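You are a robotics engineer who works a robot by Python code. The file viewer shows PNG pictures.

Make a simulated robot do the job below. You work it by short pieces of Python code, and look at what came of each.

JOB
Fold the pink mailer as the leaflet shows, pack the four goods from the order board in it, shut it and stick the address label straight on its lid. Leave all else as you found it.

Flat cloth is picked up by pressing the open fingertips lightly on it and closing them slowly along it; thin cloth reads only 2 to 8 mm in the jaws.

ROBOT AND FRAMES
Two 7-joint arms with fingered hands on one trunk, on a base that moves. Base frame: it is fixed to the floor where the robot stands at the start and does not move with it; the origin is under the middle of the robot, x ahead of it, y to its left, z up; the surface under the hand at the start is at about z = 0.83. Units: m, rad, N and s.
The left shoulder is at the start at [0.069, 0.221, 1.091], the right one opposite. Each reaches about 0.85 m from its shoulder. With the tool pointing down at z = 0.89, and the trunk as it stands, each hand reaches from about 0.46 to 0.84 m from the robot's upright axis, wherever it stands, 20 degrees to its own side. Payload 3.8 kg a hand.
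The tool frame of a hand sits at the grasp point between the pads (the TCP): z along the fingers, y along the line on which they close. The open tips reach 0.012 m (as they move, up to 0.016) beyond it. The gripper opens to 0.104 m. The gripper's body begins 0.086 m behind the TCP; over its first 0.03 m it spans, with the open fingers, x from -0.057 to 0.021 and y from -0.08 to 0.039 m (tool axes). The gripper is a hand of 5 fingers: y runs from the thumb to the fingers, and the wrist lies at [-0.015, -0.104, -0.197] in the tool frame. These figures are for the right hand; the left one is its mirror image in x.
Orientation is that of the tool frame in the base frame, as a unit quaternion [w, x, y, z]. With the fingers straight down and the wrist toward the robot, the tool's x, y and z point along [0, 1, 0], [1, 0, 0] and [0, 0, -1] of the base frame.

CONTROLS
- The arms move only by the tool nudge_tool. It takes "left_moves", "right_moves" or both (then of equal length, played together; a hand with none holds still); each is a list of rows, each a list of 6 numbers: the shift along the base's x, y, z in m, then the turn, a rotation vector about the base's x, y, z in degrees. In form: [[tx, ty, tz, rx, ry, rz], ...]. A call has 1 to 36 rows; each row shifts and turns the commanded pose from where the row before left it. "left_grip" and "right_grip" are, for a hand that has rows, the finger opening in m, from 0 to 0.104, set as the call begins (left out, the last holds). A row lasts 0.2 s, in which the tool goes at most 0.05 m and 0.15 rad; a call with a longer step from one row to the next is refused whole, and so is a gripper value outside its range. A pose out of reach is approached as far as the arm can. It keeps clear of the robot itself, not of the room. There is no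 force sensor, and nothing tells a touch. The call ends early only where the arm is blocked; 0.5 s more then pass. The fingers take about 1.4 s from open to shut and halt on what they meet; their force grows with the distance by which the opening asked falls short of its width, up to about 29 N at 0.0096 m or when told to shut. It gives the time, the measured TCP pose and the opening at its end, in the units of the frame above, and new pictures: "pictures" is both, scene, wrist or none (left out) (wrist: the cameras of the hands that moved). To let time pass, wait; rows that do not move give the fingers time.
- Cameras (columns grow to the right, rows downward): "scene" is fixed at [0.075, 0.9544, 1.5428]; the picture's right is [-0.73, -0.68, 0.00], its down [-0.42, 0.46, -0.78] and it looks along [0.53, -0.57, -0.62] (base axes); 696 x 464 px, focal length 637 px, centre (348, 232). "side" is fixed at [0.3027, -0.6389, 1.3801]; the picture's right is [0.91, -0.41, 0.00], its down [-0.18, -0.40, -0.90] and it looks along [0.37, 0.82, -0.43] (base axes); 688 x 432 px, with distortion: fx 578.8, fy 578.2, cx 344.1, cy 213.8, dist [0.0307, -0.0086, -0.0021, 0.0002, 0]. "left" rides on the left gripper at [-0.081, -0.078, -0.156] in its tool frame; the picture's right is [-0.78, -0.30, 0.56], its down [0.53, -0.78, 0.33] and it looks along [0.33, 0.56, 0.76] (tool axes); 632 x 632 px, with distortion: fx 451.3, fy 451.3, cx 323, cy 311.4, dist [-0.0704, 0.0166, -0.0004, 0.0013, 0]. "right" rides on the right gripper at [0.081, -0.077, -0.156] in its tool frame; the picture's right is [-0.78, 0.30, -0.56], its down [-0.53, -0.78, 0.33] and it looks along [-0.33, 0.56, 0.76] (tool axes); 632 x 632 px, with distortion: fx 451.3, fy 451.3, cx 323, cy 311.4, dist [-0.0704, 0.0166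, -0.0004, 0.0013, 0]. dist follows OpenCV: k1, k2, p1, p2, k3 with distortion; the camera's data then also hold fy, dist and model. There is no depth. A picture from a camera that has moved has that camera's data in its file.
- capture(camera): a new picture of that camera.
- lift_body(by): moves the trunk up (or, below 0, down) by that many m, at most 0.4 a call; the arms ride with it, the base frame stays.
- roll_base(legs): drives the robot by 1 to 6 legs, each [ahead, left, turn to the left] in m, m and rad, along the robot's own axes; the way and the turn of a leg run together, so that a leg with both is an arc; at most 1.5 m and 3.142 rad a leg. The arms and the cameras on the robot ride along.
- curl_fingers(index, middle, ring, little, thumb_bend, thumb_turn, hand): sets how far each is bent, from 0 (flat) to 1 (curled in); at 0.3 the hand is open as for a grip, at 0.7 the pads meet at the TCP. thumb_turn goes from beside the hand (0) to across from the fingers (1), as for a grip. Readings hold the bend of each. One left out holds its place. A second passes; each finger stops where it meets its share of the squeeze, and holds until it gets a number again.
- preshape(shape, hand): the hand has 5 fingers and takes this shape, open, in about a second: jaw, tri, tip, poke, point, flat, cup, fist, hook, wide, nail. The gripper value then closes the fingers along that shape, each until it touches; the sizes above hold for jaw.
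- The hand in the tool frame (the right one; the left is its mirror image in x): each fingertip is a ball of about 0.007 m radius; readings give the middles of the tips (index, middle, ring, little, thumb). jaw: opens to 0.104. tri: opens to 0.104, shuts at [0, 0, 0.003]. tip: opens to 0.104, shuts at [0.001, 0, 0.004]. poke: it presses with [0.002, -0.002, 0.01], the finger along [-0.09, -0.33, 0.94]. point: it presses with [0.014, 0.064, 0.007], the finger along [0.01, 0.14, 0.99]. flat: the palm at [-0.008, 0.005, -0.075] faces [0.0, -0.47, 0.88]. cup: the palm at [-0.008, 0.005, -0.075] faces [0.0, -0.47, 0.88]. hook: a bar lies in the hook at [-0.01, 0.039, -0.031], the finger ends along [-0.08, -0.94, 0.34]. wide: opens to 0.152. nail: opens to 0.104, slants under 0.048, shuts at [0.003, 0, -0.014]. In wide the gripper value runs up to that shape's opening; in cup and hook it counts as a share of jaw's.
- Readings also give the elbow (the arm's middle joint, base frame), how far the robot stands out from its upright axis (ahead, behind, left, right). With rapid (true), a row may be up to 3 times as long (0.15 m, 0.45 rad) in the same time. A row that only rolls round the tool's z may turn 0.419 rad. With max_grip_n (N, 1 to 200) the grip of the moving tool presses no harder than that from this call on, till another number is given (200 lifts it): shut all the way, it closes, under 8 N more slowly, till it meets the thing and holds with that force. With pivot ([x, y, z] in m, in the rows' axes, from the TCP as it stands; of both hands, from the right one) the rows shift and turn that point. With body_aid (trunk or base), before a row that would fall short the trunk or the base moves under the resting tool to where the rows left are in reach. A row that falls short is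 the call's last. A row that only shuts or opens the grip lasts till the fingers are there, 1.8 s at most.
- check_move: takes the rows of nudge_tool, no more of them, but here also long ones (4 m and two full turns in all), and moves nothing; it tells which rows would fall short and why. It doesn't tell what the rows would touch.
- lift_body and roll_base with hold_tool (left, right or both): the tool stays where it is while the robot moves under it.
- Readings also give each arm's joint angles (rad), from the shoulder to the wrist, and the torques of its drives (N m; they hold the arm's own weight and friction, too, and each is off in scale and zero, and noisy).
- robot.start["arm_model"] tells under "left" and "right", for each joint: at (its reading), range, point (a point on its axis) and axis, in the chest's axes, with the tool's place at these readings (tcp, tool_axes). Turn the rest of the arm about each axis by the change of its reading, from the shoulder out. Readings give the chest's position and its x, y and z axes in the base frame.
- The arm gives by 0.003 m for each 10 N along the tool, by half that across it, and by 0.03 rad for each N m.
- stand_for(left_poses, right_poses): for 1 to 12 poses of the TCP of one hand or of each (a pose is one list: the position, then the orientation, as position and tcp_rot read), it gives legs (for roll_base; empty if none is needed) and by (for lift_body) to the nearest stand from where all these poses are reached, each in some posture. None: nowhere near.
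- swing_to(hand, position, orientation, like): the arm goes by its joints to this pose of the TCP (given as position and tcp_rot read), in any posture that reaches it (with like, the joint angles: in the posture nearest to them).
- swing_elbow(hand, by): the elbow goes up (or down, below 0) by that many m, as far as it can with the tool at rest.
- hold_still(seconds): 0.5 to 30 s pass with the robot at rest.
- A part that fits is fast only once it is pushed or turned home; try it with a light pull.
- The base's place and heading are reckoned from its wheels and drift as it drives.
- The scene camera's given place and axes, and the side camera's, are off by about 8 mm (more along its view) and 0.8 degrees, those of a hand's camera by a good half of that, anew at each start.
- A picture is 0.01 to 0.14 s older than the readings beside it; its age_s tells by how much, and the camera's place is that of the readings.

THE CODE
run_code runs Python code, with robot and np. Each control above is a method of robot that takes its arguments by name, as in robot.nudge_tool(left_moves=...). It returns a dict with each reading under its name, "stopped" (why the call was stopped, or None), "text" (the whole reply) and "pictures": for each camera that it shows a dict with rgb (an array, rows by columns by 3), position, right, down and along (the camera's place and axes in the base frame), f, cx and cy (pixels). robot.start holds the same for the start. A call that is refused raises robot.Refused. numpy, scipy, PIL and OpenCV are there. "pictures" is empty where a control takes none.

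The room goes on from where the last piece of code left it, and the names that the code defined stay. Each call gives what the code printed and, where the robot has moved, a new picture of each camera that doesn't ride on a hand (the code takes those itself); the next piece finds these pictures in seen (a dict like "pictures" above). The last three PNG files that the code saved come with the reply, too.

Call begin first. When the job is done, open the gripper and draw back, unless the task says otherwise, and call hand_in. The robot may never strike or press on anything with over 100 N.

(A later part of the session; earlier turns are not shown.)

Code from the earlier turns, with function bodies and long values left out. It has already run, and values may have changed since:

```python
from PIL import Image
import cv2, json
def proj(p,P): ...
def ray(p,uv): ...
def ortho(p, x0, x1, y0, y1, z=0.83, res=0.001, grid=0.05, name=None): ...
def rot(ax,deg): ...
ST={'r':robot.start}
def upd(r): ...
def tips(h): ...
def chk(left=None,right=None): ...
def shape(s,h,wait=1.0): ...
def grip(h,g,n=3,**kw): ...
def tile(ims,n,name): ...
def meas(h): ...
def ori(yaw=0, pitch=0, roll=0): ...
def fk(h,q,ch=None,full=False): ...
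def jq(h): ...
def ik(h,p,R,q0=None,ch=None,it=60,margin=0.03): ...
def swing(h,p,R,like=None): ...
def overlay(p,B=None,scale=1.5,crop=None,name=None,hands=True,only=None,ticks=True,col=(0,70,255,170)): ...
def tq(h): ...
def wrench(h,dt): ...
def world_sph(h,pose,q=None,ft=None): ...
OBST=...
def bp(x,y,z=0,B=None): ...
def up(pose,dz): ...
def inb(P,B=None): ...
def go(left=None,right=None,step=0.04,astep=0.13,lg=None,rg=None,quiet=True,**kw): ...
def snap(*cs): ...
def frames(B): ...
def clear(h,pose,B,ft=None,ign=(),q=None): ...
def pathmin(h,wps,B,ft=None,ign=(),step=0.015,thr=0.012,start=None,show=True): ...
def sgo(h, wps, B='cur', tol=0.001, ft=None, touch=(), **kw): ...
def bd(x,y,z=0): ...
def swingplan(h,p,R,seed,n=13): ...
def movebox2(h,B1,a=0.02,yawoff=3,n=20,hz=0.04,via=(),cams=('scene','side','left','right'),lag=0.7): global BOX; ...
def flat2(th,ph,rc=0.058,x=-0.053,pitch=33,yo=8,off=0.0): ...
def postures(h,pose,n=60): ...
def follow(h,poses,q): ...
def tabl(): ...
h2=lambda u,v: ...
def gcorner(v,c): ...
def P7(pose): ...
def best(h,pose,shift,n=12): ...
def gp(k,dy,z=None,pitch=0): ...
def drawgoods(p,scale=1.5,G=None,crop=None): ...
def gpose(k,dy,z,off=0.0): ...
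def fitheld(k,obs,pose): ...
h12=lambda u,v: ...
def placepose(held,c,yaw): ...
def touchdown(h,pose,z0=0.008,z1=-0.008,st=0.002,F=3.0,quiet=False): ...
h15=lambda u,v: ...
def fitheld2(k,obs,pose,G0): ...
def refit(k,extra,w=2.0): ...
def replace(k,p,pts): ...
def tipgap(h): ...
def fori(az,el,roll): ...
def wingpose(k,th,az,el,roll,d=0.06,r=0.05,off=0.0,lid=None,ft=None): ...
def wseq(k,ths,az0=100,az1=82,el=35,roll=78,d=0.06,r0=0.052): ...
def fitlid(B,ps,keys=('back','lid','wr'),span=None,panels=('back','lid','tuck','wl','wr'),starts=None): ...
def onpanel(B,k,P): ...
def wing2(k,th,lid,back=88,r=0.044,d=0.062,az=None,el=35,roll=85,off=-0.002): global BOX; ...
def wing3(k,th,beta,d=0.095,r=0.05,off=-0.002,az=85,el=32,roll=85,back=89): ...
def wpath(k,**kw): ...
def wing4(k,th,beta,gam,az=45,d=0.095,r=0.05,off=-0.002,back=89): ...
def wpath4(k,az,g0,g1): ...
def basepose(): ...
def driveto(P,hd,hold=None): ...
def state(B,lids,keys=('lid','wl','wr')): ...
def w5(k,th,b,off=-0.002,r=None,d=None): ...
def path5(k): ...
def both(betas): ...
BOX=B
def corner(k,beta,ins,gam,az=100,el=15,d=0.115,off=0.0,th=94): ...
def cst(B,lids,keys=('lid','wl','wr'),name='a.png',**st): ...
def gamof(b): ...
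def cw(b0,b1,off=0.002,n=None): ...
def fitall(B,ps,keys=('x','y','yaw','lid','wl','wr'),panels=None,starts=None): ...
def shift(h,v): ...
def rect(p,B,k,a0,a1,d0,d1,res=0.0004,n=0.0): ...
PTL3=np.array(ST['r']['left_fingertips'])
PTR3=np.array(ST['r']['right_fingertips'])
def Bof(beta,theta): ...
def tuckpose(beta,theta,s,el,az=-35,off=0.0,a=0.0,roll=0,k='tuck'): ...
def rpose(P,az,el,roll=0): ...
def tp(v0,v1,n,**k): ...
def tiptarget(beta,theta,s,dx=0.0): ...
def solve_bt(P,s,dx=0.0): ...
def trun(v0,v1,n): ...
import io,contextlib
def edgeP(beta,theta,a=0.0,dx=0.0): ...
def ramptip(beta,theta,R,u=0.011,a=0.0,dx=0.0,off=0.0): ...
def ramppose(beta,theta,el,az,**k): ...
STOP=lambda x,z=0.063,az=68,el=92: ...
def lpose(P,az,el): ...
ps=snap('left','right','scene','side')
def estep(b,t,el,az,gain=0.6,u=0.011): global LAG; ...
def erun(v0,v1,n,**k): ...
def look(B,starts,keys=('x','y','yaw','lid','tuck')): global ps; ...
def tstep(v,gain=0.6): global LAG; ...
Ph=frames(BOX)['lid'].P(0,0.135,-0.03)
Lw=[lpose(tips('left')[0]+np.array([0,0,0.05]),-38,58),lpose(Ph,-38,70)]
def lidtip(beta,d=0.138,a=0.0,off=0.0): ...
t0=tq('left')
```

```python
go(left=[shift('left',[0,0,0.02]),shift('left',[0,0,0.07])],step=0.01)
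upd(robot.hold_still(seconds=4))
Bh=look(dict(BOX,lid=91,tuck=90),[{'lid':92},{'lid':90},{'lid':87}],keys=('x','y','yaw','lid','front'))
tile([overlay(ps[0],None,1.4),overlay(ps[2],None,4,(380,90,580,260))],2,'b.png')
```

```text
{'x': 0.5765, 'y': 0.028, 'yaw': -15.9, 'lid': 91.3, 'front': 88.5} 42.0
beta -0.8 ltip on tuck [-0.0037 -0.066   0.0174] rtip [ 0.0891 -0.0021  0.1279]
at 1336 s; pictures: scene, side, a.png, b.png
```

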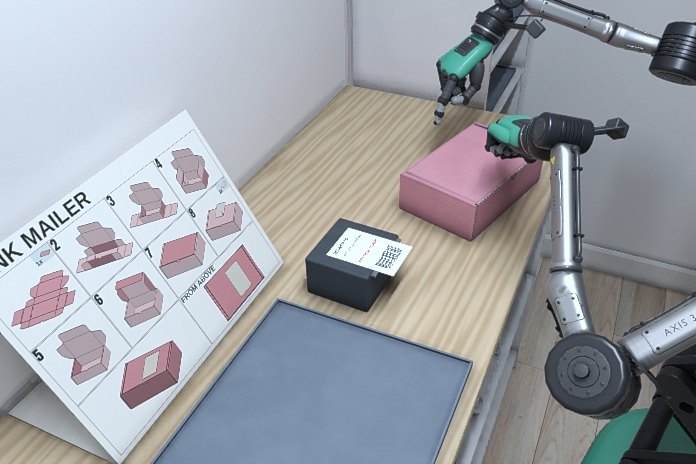

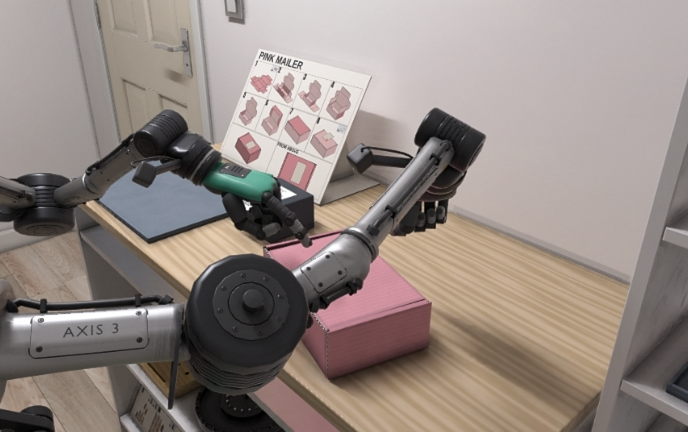

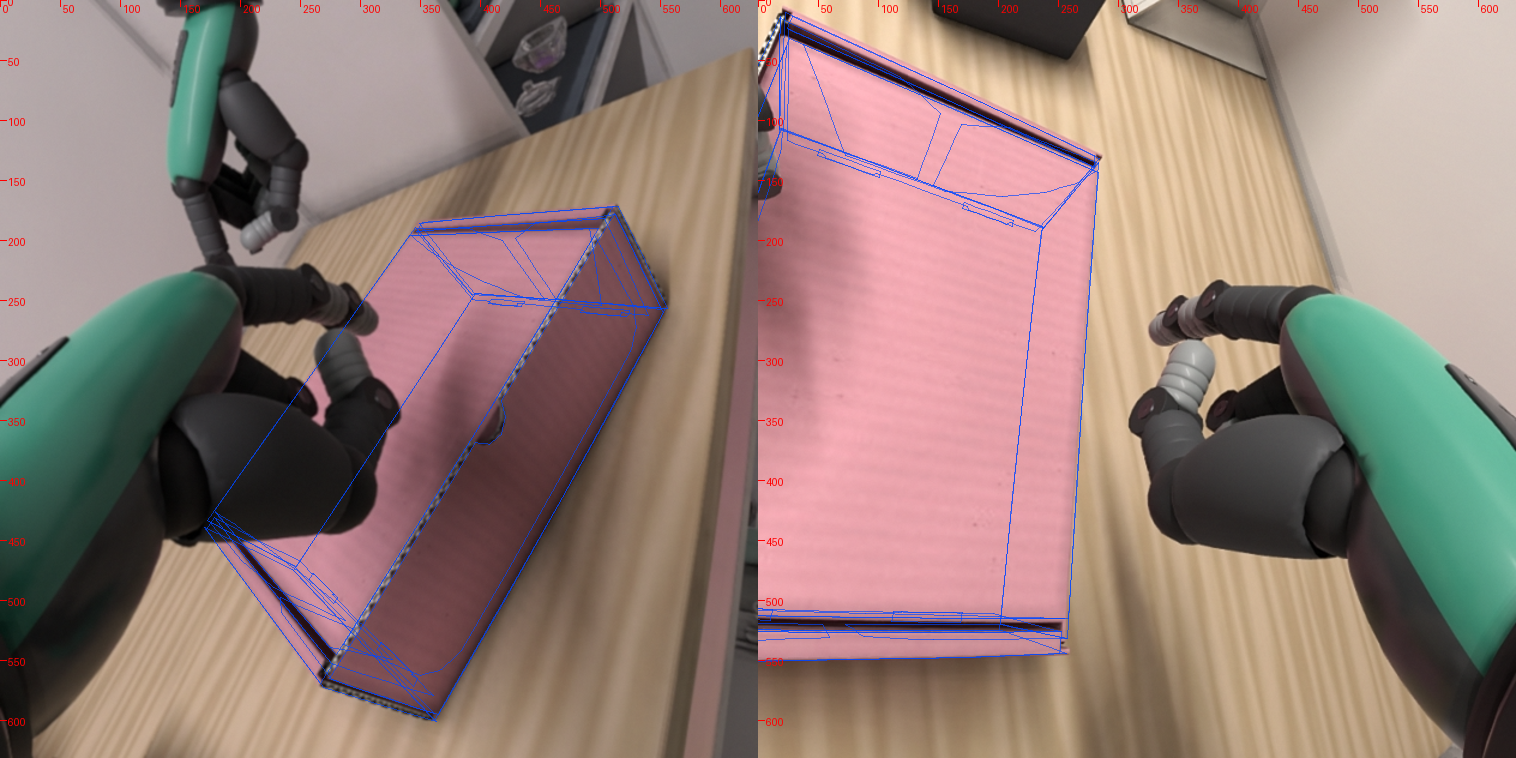

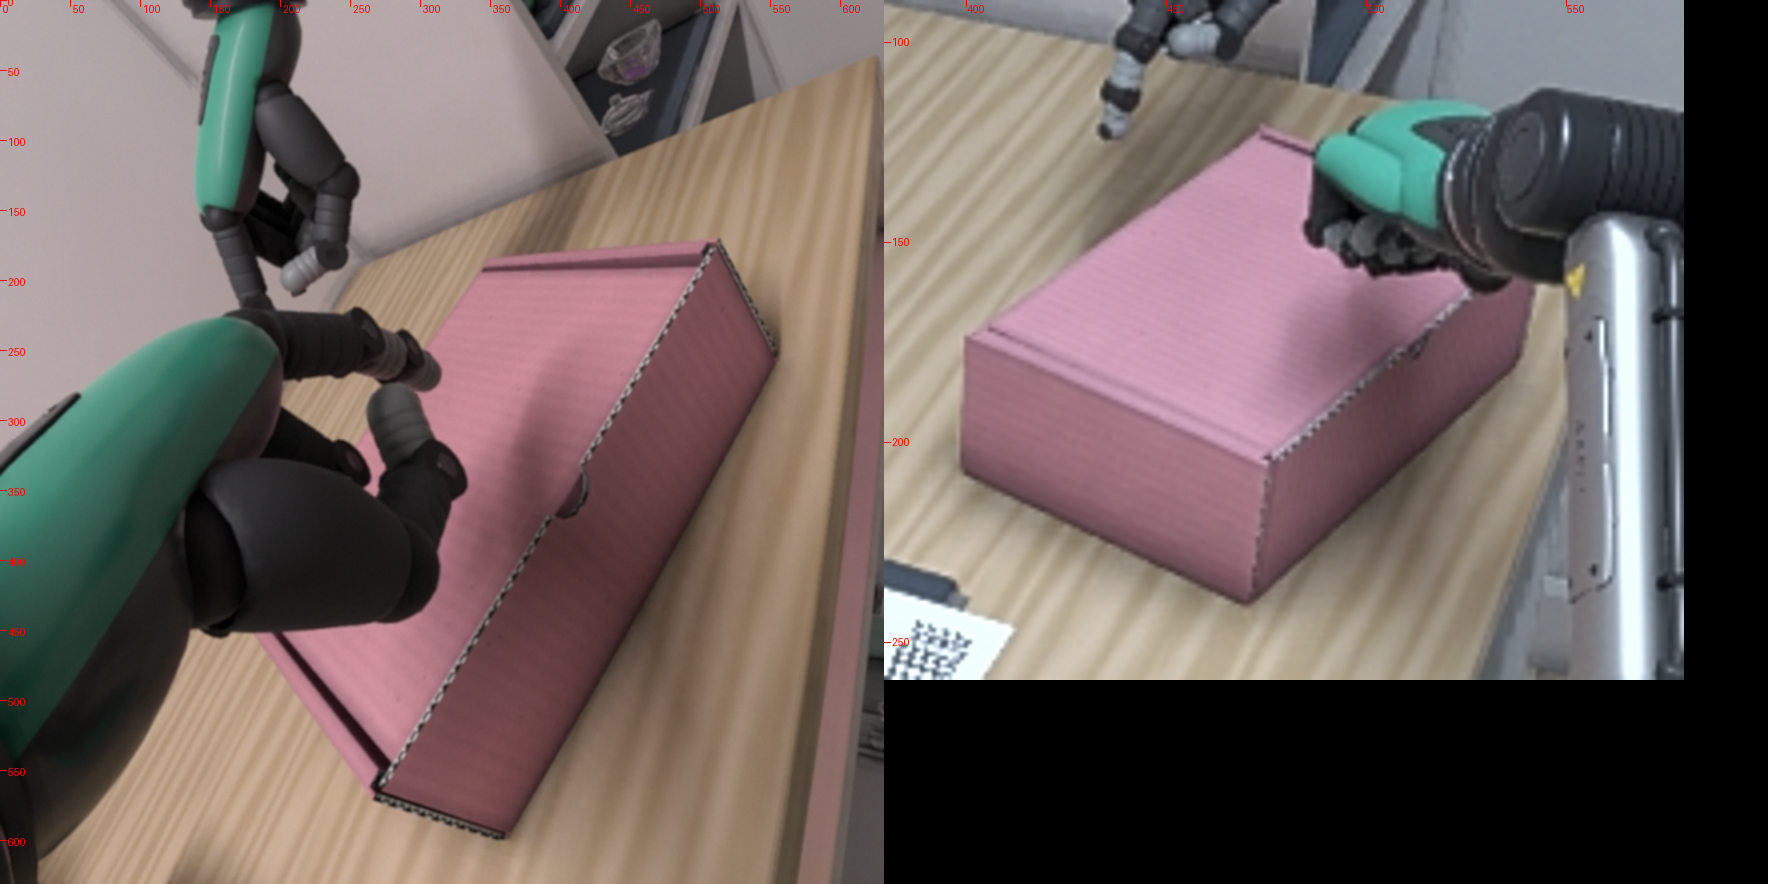

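```python
BOX.update(x=0.576,y=0.028,yaw=-16.0,lid=91.8,tuck=90,front=88.5)
print(OBST)
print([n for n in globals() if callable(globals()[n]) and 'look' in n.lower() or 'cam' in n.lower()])
Rw=[shift('right',[0,0,0.04]),rpose(bp(-0.02,-0.2,0.19),20,70)]
pathmin('right',Rw,BOX,PTR3,thr=0.02); print(chk(right=Rw)[:100])
Lw=[shift('left',[0,0,0.05]),lpose([0.60,0.36,1.03],5,55)]
pathmin('left',Lw,BOX,PTL3,thr=0.02); print(chk(left=Lw)[:100])
```

```text
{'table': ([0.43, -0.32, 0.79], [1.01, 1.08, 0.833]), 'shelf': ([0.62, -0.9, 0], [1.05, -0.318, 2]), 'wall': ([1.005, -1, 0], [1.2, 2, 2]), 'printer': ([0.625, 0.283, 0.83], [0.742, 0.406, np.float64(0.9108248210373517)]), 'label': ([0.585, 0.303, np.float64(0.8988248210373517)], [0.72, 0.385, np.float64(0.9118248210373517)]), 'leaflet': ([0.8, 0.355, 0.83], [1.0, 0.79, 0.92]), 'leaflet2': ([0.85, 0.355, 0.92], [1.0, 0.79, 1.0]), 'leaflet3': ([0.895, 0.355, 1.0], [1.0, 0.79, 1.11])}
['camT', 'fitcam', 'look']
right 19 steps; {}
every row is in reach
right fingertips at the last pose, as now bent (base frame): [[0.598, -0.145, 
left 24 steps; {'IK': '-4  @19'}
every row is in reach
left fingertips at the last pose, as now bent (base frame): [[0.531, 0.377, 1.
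at 1336 s; pictures: scene, side
```

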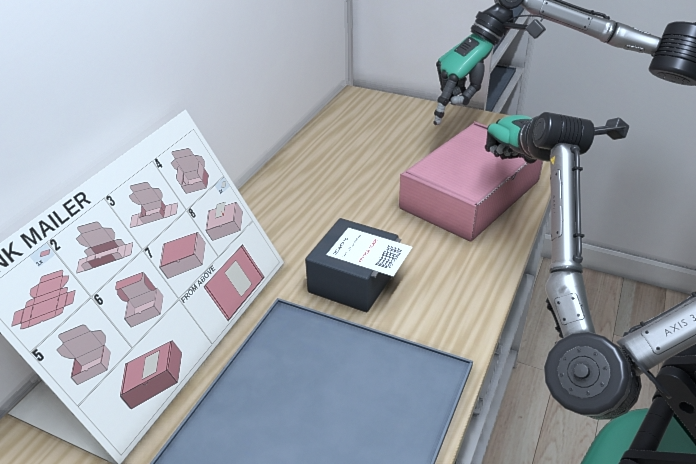

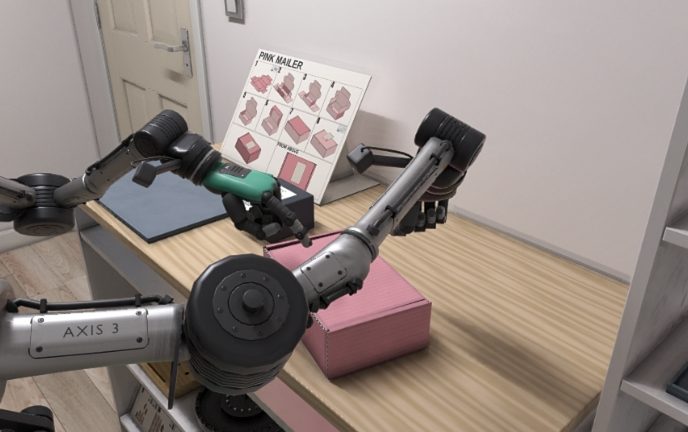

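```python
go(right=Rw,step=0.035,astep=0.12)
CAMS={'left':(np.array([-0.081,-0.078,-0.156]),np.array([-0.78,-0.30,0.56]),np.array([0.53,-0.78,0.33]),np.array([0.33,0.56,0.76])),'right':(np.array([0.081,-0.077,-0.156]),np.array([-0.78,0.30,-0.56]),np.array([-0.53,-0.78,0.33]),np.array([-0.33,0.56,0.76]))}
def viewpose(h,P,R,uv,dist):
    c,r,d,a=CAMS[h]; v=a+r*(uv[0]-323)/451+d*(uv[1]-311)/451; v/=np.linalg.norm(v)
    return (np.array(P)-R@(c+dist*v),R)
V1=viewpose('left',[0.65,0.347,0.909],ori(-15,35,0),(470,300),0.27); print(V1[0])
Lw=[shift('left',[0,0,0.06]),V1]
pathmin('left',Lw,BOX,PTL3,thr=0.03); print(chk(left=Lw)[:100])
```

```text
[0.5846 0.4317 0.9515]
left 28 steps; {}
every row is in reach
left fingertips at the last pose, as now bent (base frame): [[0.545, 0.429, 0.
at 1338 s; pictures: scene, side
```

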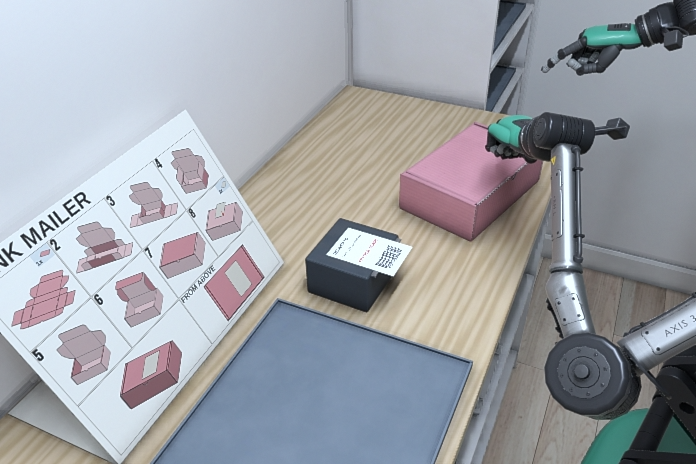

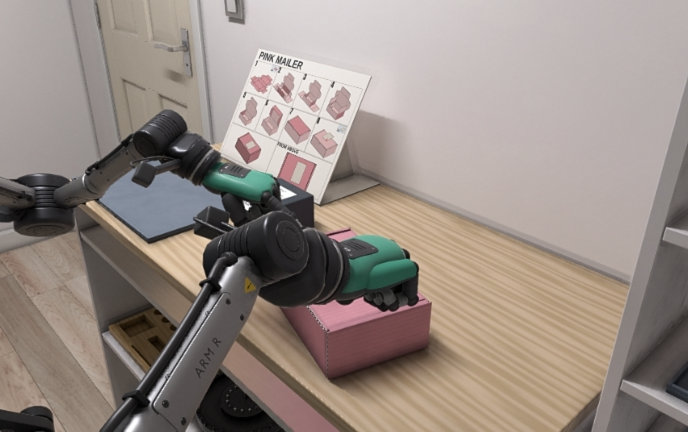

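```python
Lw=[shift('left',[0,0,0.06]),up(V1,0.06),V1]
sgo('left',Lw,ft=PTL3,step=0.035,astep=0.12); print(jq('left'))
pl1,=snap('left'); overlay(pl1,None,2,name='a.png')
ortho(pl1,0.57,0.76,0.26,0.43,z=0.9088,res=0.00025,grid=0.02,name='b.png')
```

```text
[-0.183  0.639  0.576  2.264  0.815 -0.831  0.037]
at 1342 s; pictures: scene, side, a.png, b.png
```

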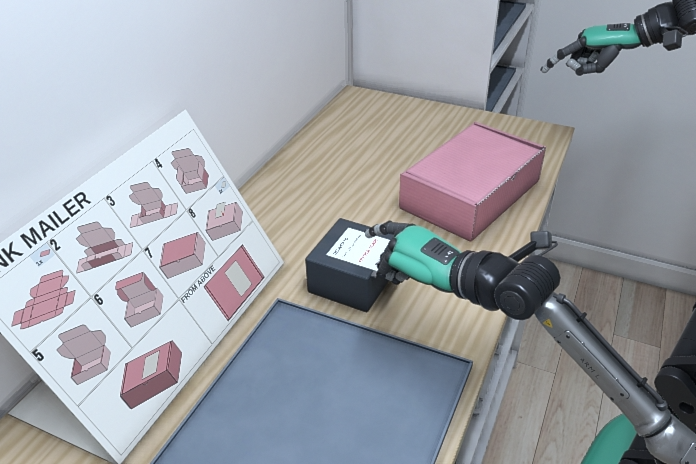

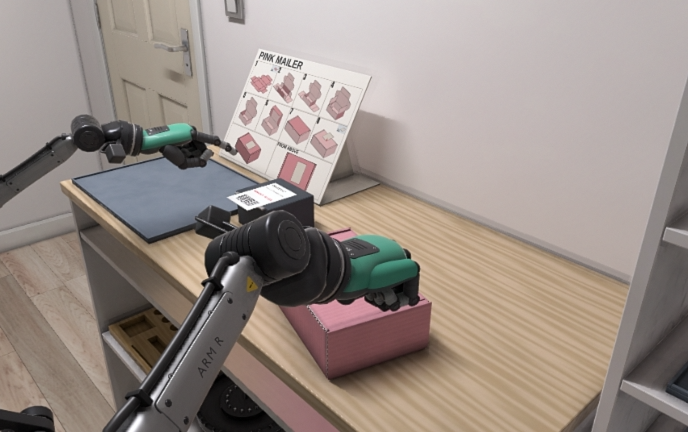

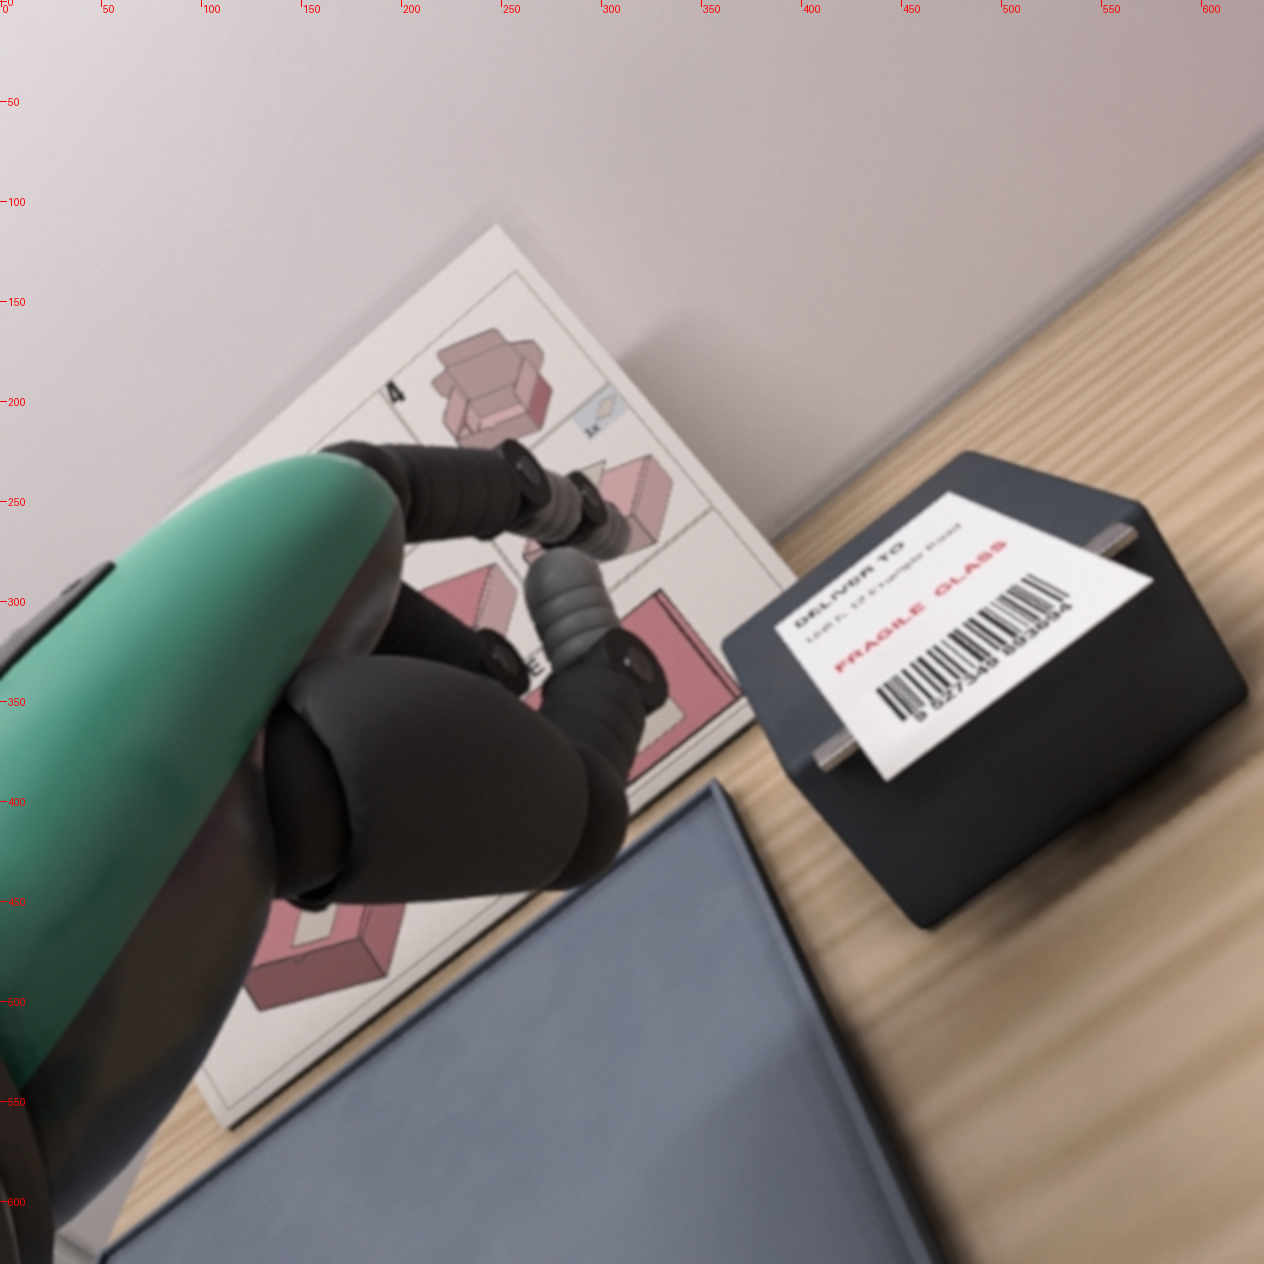

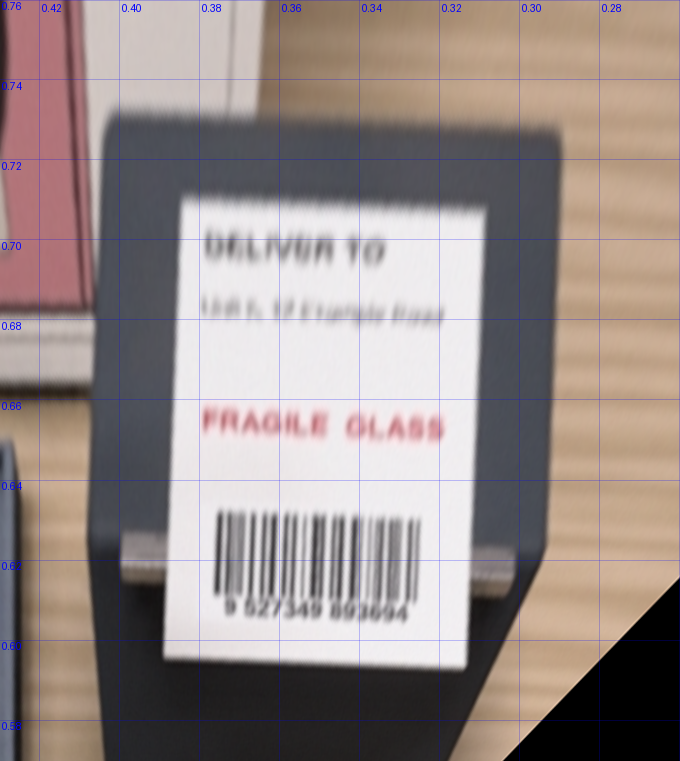

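```python
V2=viewpose('left',[0.85,0.45,0.91],ori(8,42,0),(460,250),0.34); print(V2[0])
pathmin('left',[up(V1,0.03),V2],BOX,PTL3,thr=0.03); print(chk(left=[up(V1,0.03),V2])[:100])
sgo('left',[up(V1,0.03),V2],ft=PTL3,step=0.035,astep=0.12)
pl2,=snap('left'); overlay(pl2,None,2,name='a.png')
```

```text
[0.6753 0.5003 0.9344]
left 11 steps; {}
every row is in reach
left fingertips at the last pose, as now bent (base frame): [[0.606, 0.541, 0.
at 1343 s; pictures: scene, side, a.png
```

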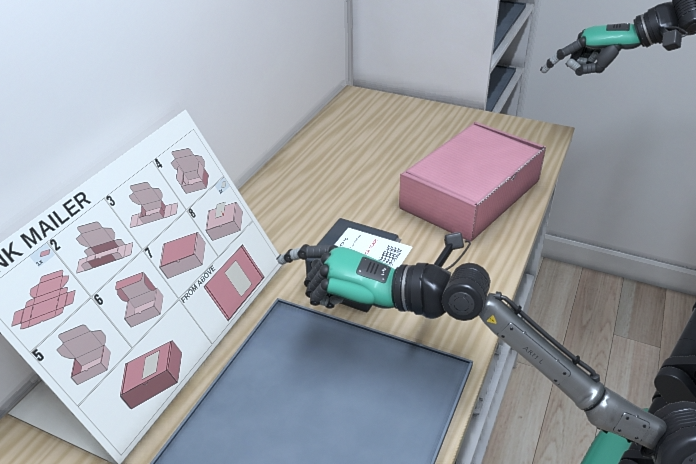

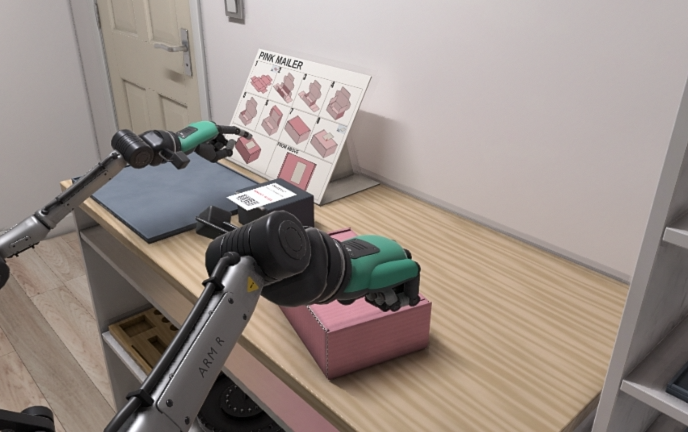

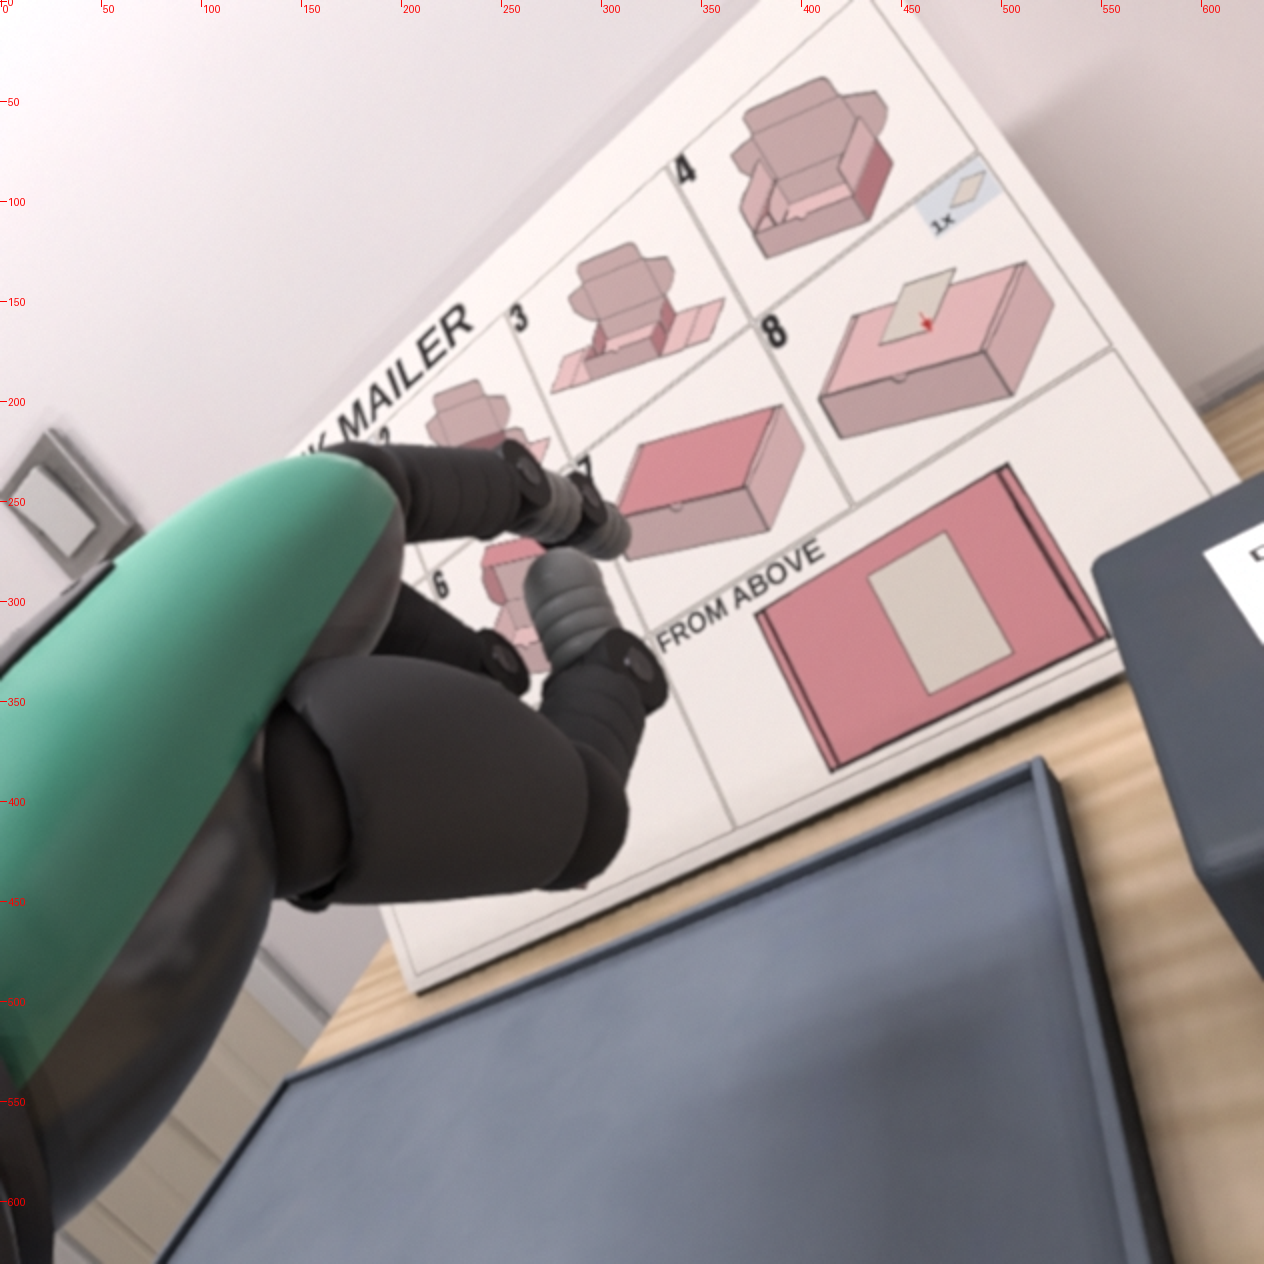

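```python
def rectq(p,quad,W,H,m=60):
    v=ray(p,np.array(quad,float)); r,d,a=np.array(p['right']),np.array(p['down']),np.array(p['along']); n=np.c_[v@r/(v@a),v@d/(v@a)]
    Hm=cv2.getPerspectiveTransform(np.float32([[m,m],[W+m,m],[W+m,H+m],[m,H+m]]),np.float32(n))
    X,Y=np.meshgrid(np.arange(W+2*m),np.arange(H+2*m)); q=np.c_[X.ravel(),Y.ravel(),np.ones(X.size)]@Hm.T; q=q[:,:2]/q[:,2:]
    P=np.array(p['position'])+0.3*(q[:,:1]*r+q[:,1:]*d+a); uv=proj(p,P).astype(np.float32)
    return cv2.remap(p['rgb'],uv[:,0].reshape(X.shape),uv[:,1].reshape(X.shape),cv2.INTER_CUBIC)
quad=(np.array([(755,613),(1008,463),(1111,636),(832,773)])+0.5)/2-0.5
im=rectq(pl2,quad,1016,644); Image.fromarray(im).save('a.png')
g=im[:,:,1].astype(float)/im[:,:,0]
row=g[350:400].mean(0); col=g[:,600:680].mean(1)
xs=np.where(row[150:1000]>0.78)[0]+150; ys=np.where(col[85:680]>0.78)[0]+85
print((xs.min()-568)/4,(xs.max()-568)/4,(ys.min()-382)/4,(ys.max()-382)/4)
```

```text
-20.0 56.75 -58.25 57.75
at 1343 s; pictures: a.png
```

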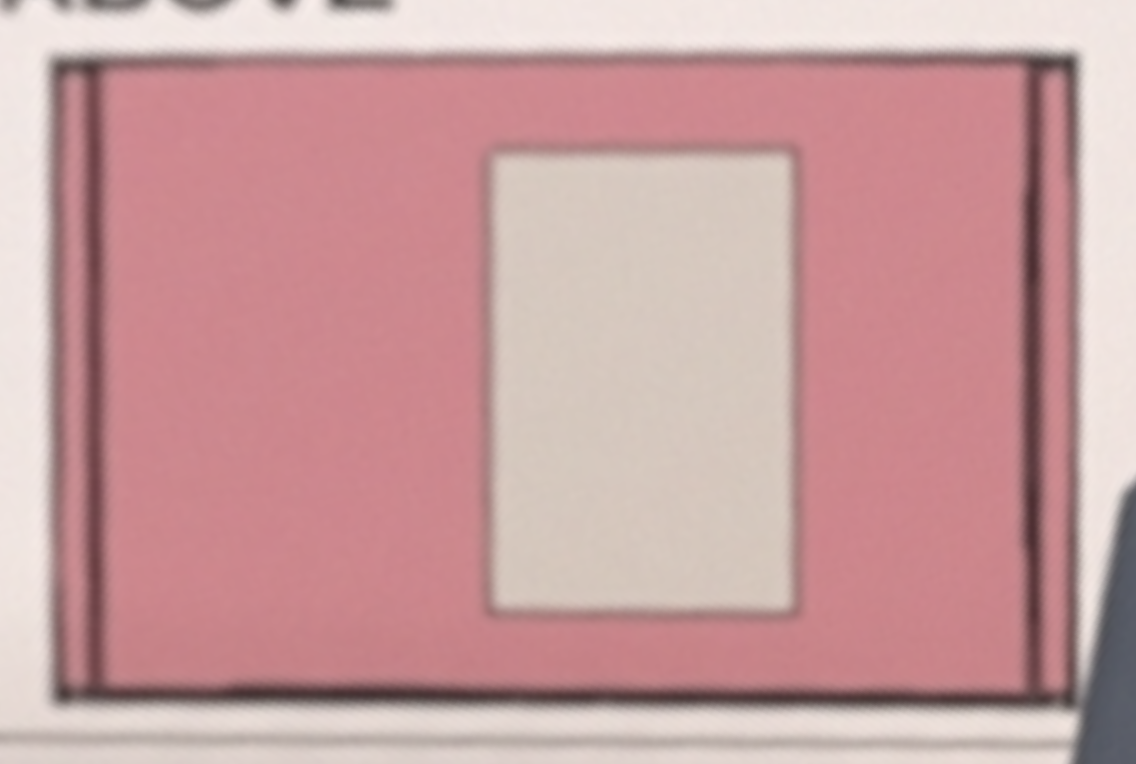

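```python
def pu(yaw,el): return ori(yaw,90-el)@rot('z',180)
PICK=(np.array([0.602,0.351,0.9088]),pu(-2.35,0)); print(np.round(PICK[1],2))
PLACE=(bp(-0.046,-0.019,0.105),pu(BOX['yaw'],15))
print(jq('left'),basepose())
for nm,P in(('pick',PICK),('pre',(PICK[0]+[-0.05,0,0.02],PICK[1])),('place',PLACE)):
    print(nm)
    for m,q in postures('left',P,50)[:8]:
        _,pts,_=fk('left',q,full=True); print('  %.2f'%m,np.round(q,2),'elbow',np.round(pts[3],2))
```

```text
[[-0.04 -0.    1.  ]
 [-1.   -0.   -0.04]
 [ 0.   -1.   -0.  ]]
[ 0.138  0.459  0.4    1.99   0.182 -0.742  0.286] (array([0.01  , 0.1613]), np.float64(-13.865578642165922))
pick
  0.22 [ 1.14  1.41 -1.34  2.29  0.31 -1.07 -1.69] elbow [0.25 0.62 1.09]
  0.22 [ 1.76  1.4  -1.99  2.29  0.32 -1.05 -1.58] elbow [0.26 0.62 1.12]
  0.22 [ 0.69  1.37 -0.87  2.29  0.31 -1.1  -1.77] elbow [0.24 0.62 1.07]
  0.22 [-0.51  2.3   0.12  2.29  0.27 -0.87 -0.92] elbow [0.31 0.54 1.26]
  0.22 [ 0.24  1.17 -0.36  2.29  0.28 -1.16 -2.  ] elbow [0.21 0.61 1.01]
  0.14 [ 0.08  0.27  0.09  2.29  0.06 -1.31 -2.86] elbow [0.14 0.44 0.84]
  0.07 [ 2.23  1.32 -2.49  2.29  0.32 -1.01 -1.46] elbow [0.27 0.61 1.15]
  0.06 [ 0.17 -0.24  0.26  2.29 -0.09 -1.3   2.94] elbow [0.13 0.3  0.84]
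pre
  0.03 [ 1.72  1.52 -1.93  2.48  0.31 -1.14 -1.61] elbow [0.22 0.64 1.12]
  0.03 [-0.36  1.99  0.07  2.48  0.3  -1.03 -1.22] elbow [0.26 0.6  1.22]
  0.03 [-1.12  1.63  0.91  2.48 -2.83  1.13  1.55] elbow [0.23 0.63 1.12]
  0.03 [ 0.06  1.38 -0.23  2.48  0.29 -1.19 -1.8 ] elbow [0.2  0.64 1.06]
  0.03 [-0.03  0.15  0.12  2.48  0.02 -1.39 -2.94] elbow [0.1  0.42 0.84]
  0.03 [ 2.07  1.51 -2.29  2.48 -2.83  1.13  1.56] elbow [0.23 0.63 1.12]
  0.03 [ 0.9   1.52 -1.11  2.48 -2.83  1.15  1.49] elbow [0.22 0.64 1.1 ]
  0.03 [ 2.28  1.49 -2.49  2.48  0.31 -1.13 -1.57] elbow [0.23 0.63 1.13]
place
  0.58 [ 2.    0.34 -1.92  1.94 -2.11  1.27  1.72] elbow [0.4  0.36 1.19]
  0.47 [ 1.61  0.4  -1.55  1.94 -2.35  1.54  1.51] elbow [0.41 0.38 1.09]
  0.42 [ 1.53  0.39 -1.48  1.94  0.74 -1.58 -1.68] elbow [0.4  0.38 1.07]
  0.24 [ 2.47  0.05 -2.33  1.94 -1.83  0.82  1.93] elbow [0.34 0.3  1.31]
  0.09 [ 0.53 -0.26 -0.6   1.94  2.77  1.8   0.42] elbow [0.21 0.25 0.88]
  0.04 [ 0.46 -0.36 -0.55  1.94 -0.48 -1.75 -2.82] elbow [0.18 0.23 0.88]
at 1343 s; pictures: none, as the robot has not moved
```

```python
sgo('left',[up(V2,0.06),(np.array([0.62,0.42,1.08]),ori(0,35,0))],ft=PTL3,step=0.035)
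P0,h0=basepose(); driveto(P0-0.07*np.array([np.cos(np.radians(h0)),np.sin(np.radians(h0))]),h0)
shape('jaw','left'); r=grip('left',0.03,max_grip_n=200); print(r['left_fingertips'],r['left_finger_gap'])
HOV=(np.array([0.53,0.351,1.03]),pu(-2.35,0))
seed=np.array([0.69,1.37,-0.87,2.2,0.31,-1.1,-1.77])
print(swingplan('left',*HOV,seed))
```

```text
None (array([-0.0625,  0.1813]), np.float64(-13.750987083139757)) [0.5526 0.4343 1.0799] [ 0.3752 -0.1615  1.004 ] [ 0.436  0.675  0.319  2.269  0.422 -1.386  0.344] [ 0.908  1.44  -0.614  2.307  1.035 -0.887  0.668]
[[-0.0064, 0.0222, 0.0042], [0.0107, 0.022, 0.0038], [0.0282, 0.023, 0.0004], [0.0432, 0.025, -0.012], [-0.0006, -0.0227, 0.0033]] 0.03
((0.094, 'label', np.float64(1.0)), array([ 0.5259, -0.3679,  0.2304,  2.3776, -0.3287, -1.6736,  2.8184]), array([ 0.9269,  1.3365, -0.6998,  2.3776,  0.661 , -1.3598, -1.9638]), 1.0138316330642072e-06, 2.7250579316144645e-05)
at 1350 s; pictures: scene, side
```

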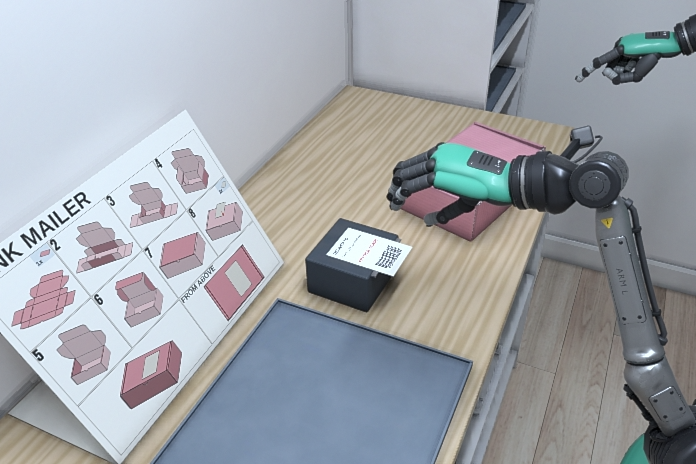

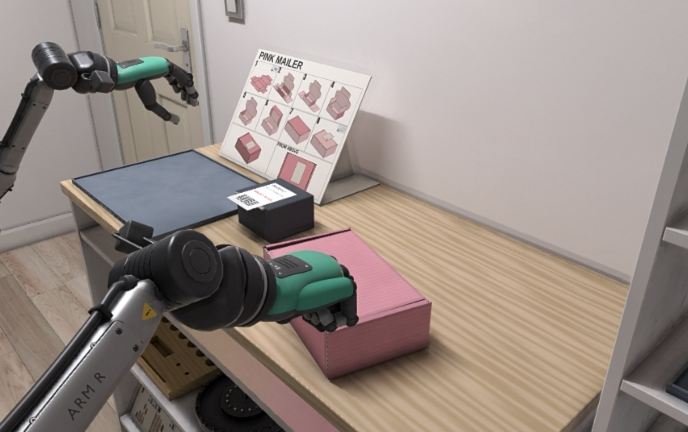

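```python
def swingcheck(h,pose,seed,ft=None,n=21):
    q0=jq(h); q1,e=ik(h,*pose,q0=seed); m=(1,); o='left' if h=='right' else 'right'; So,No=world_sph(o,meas(o),jq(o))
    for s in np.linspace(0,1,n):
        q=q0+(q1-q0)*s; P=fk(h,q); c=clear(h,P,BOX,ft,q=q); S,N=world_sph(h,P,q,ft); c['other']=((np.linalg.norm(S[:,None,:3]-So[None,:,:3],axis=2)-S[:,None,3]-So[None,:,3]).min(),'')
        k=min(c,key=lambda k:c[k][0])
        if c[k][0]<m[0]: m=(round(float(c[k][0]),3),k,c[k][1],round(s,2))
    return m,q1,e
HOV=(np.array([0.53,0.36,1.06]),pu(-2.35,0))
m,q1,e=swingcheck('left',HOV,np.array([0.9,1.3,-0.7,2.3,0.6,-1.3,-1.9])); print(m,q1,e)
if m[0]>0.06: swing('left',*HOV,like=q1)
pl3,=snap('left'); overlay(pl3,None,1.5,name='a.png')
```

```text
(0.118, 'label', np.str_('middle'), np.float64(1.0)) [ 0.9748  1.3632 -0.6423  2.3727  0.765  -1.384  -2.0132] 5.2961567360926954e-05
swing None [0.5309 0.3587 1.0588] [ 0.99   1.372 -0.641  2.374  0.782 -1.381 -2.019]
at 1353 s; pictures: scene, side, a.png
```

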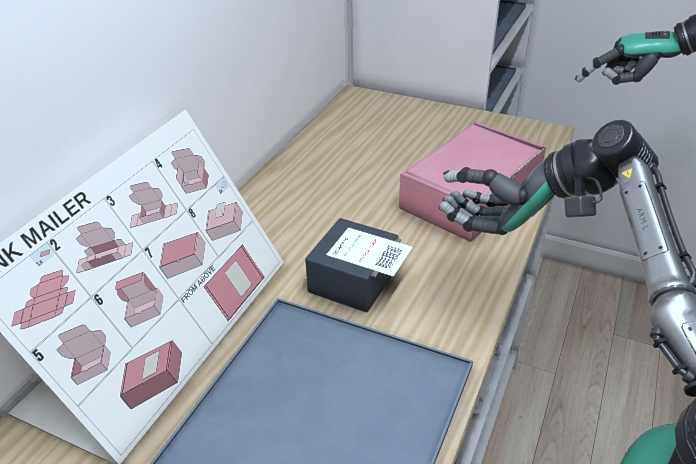

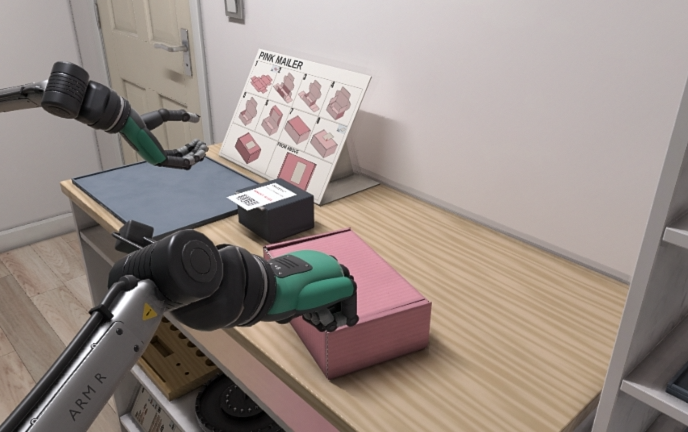

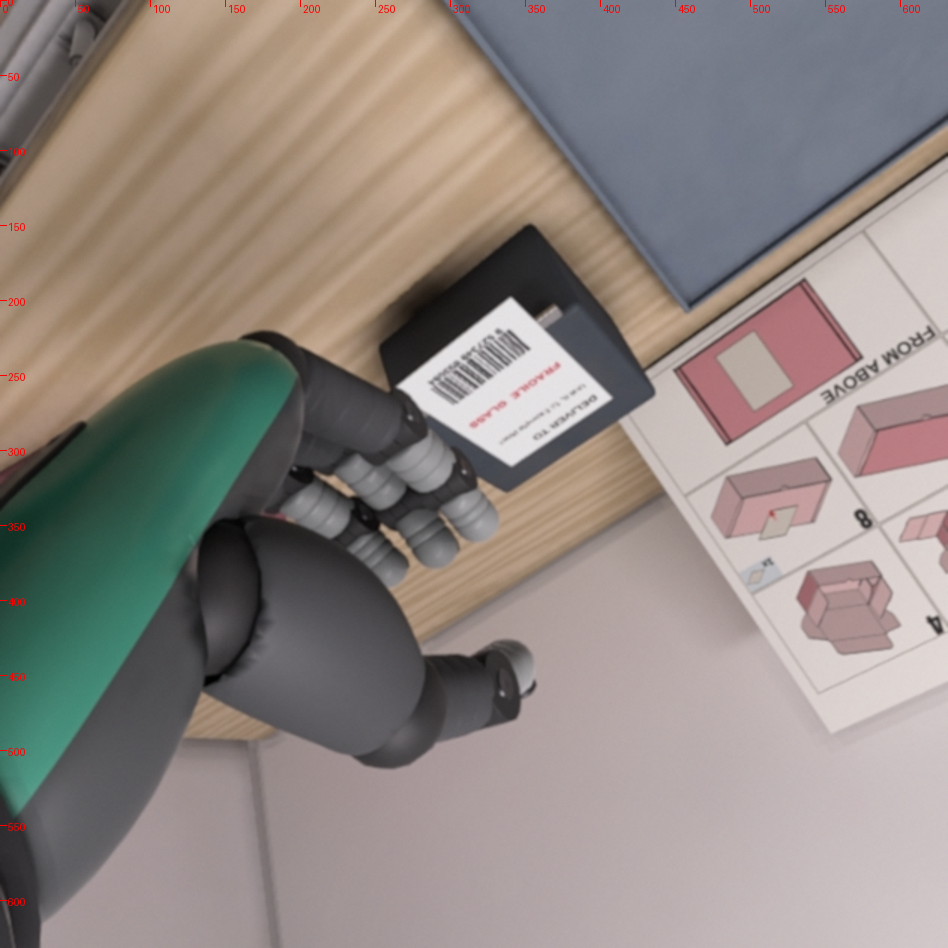

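```python
FJ=np.array(ST['r']['left_fingertips'])
Rp=pu(-2.35,0)
W1=(np.array([0.55,0.353,0.98]),Rp); W2=(np.array([0.555,0.353,0.909]),Rp)
pathmin('left',[W1,W2,PICK],BOX,FJ,thr=0.03); print(chk(left=[W1,W2,PICK])[:100])
sgo('left',[W1],ft=FJ,step=0.03); pl4,=snap('left')
sgo('left',[W2],ft=FJ,step=0.02); pl5,=snap('left'); print(jq('left'),meas('left'))
tile([overlay(pl4,None,2.5,(200,150,550,500)),overlay(pl5,None,2.5,(200,200,550,550))],2,'a.png')
```

```text
left 15 steps; {'label': '5 middletip @13', 'table': '19 middle @14', 'printer': '12 indextip @14'}
every row is in reach
left fingertips at the last pose, as now bent (base frame): [[0.536, 0.379, 0.
[ 0.726  1.262 -0.848  2.22   0.326 -1.138 -1.85 ] (array([0.555 , 0.3537, 0.9081]), array([[-0.0431,  0.0004,  0.9991],
       [-0.9991, -0.0031, -0.0431],
       [ 0.0031, -1.    ,  0.0006]]))
at 1356 s; pictures: scene, side, a.png
```

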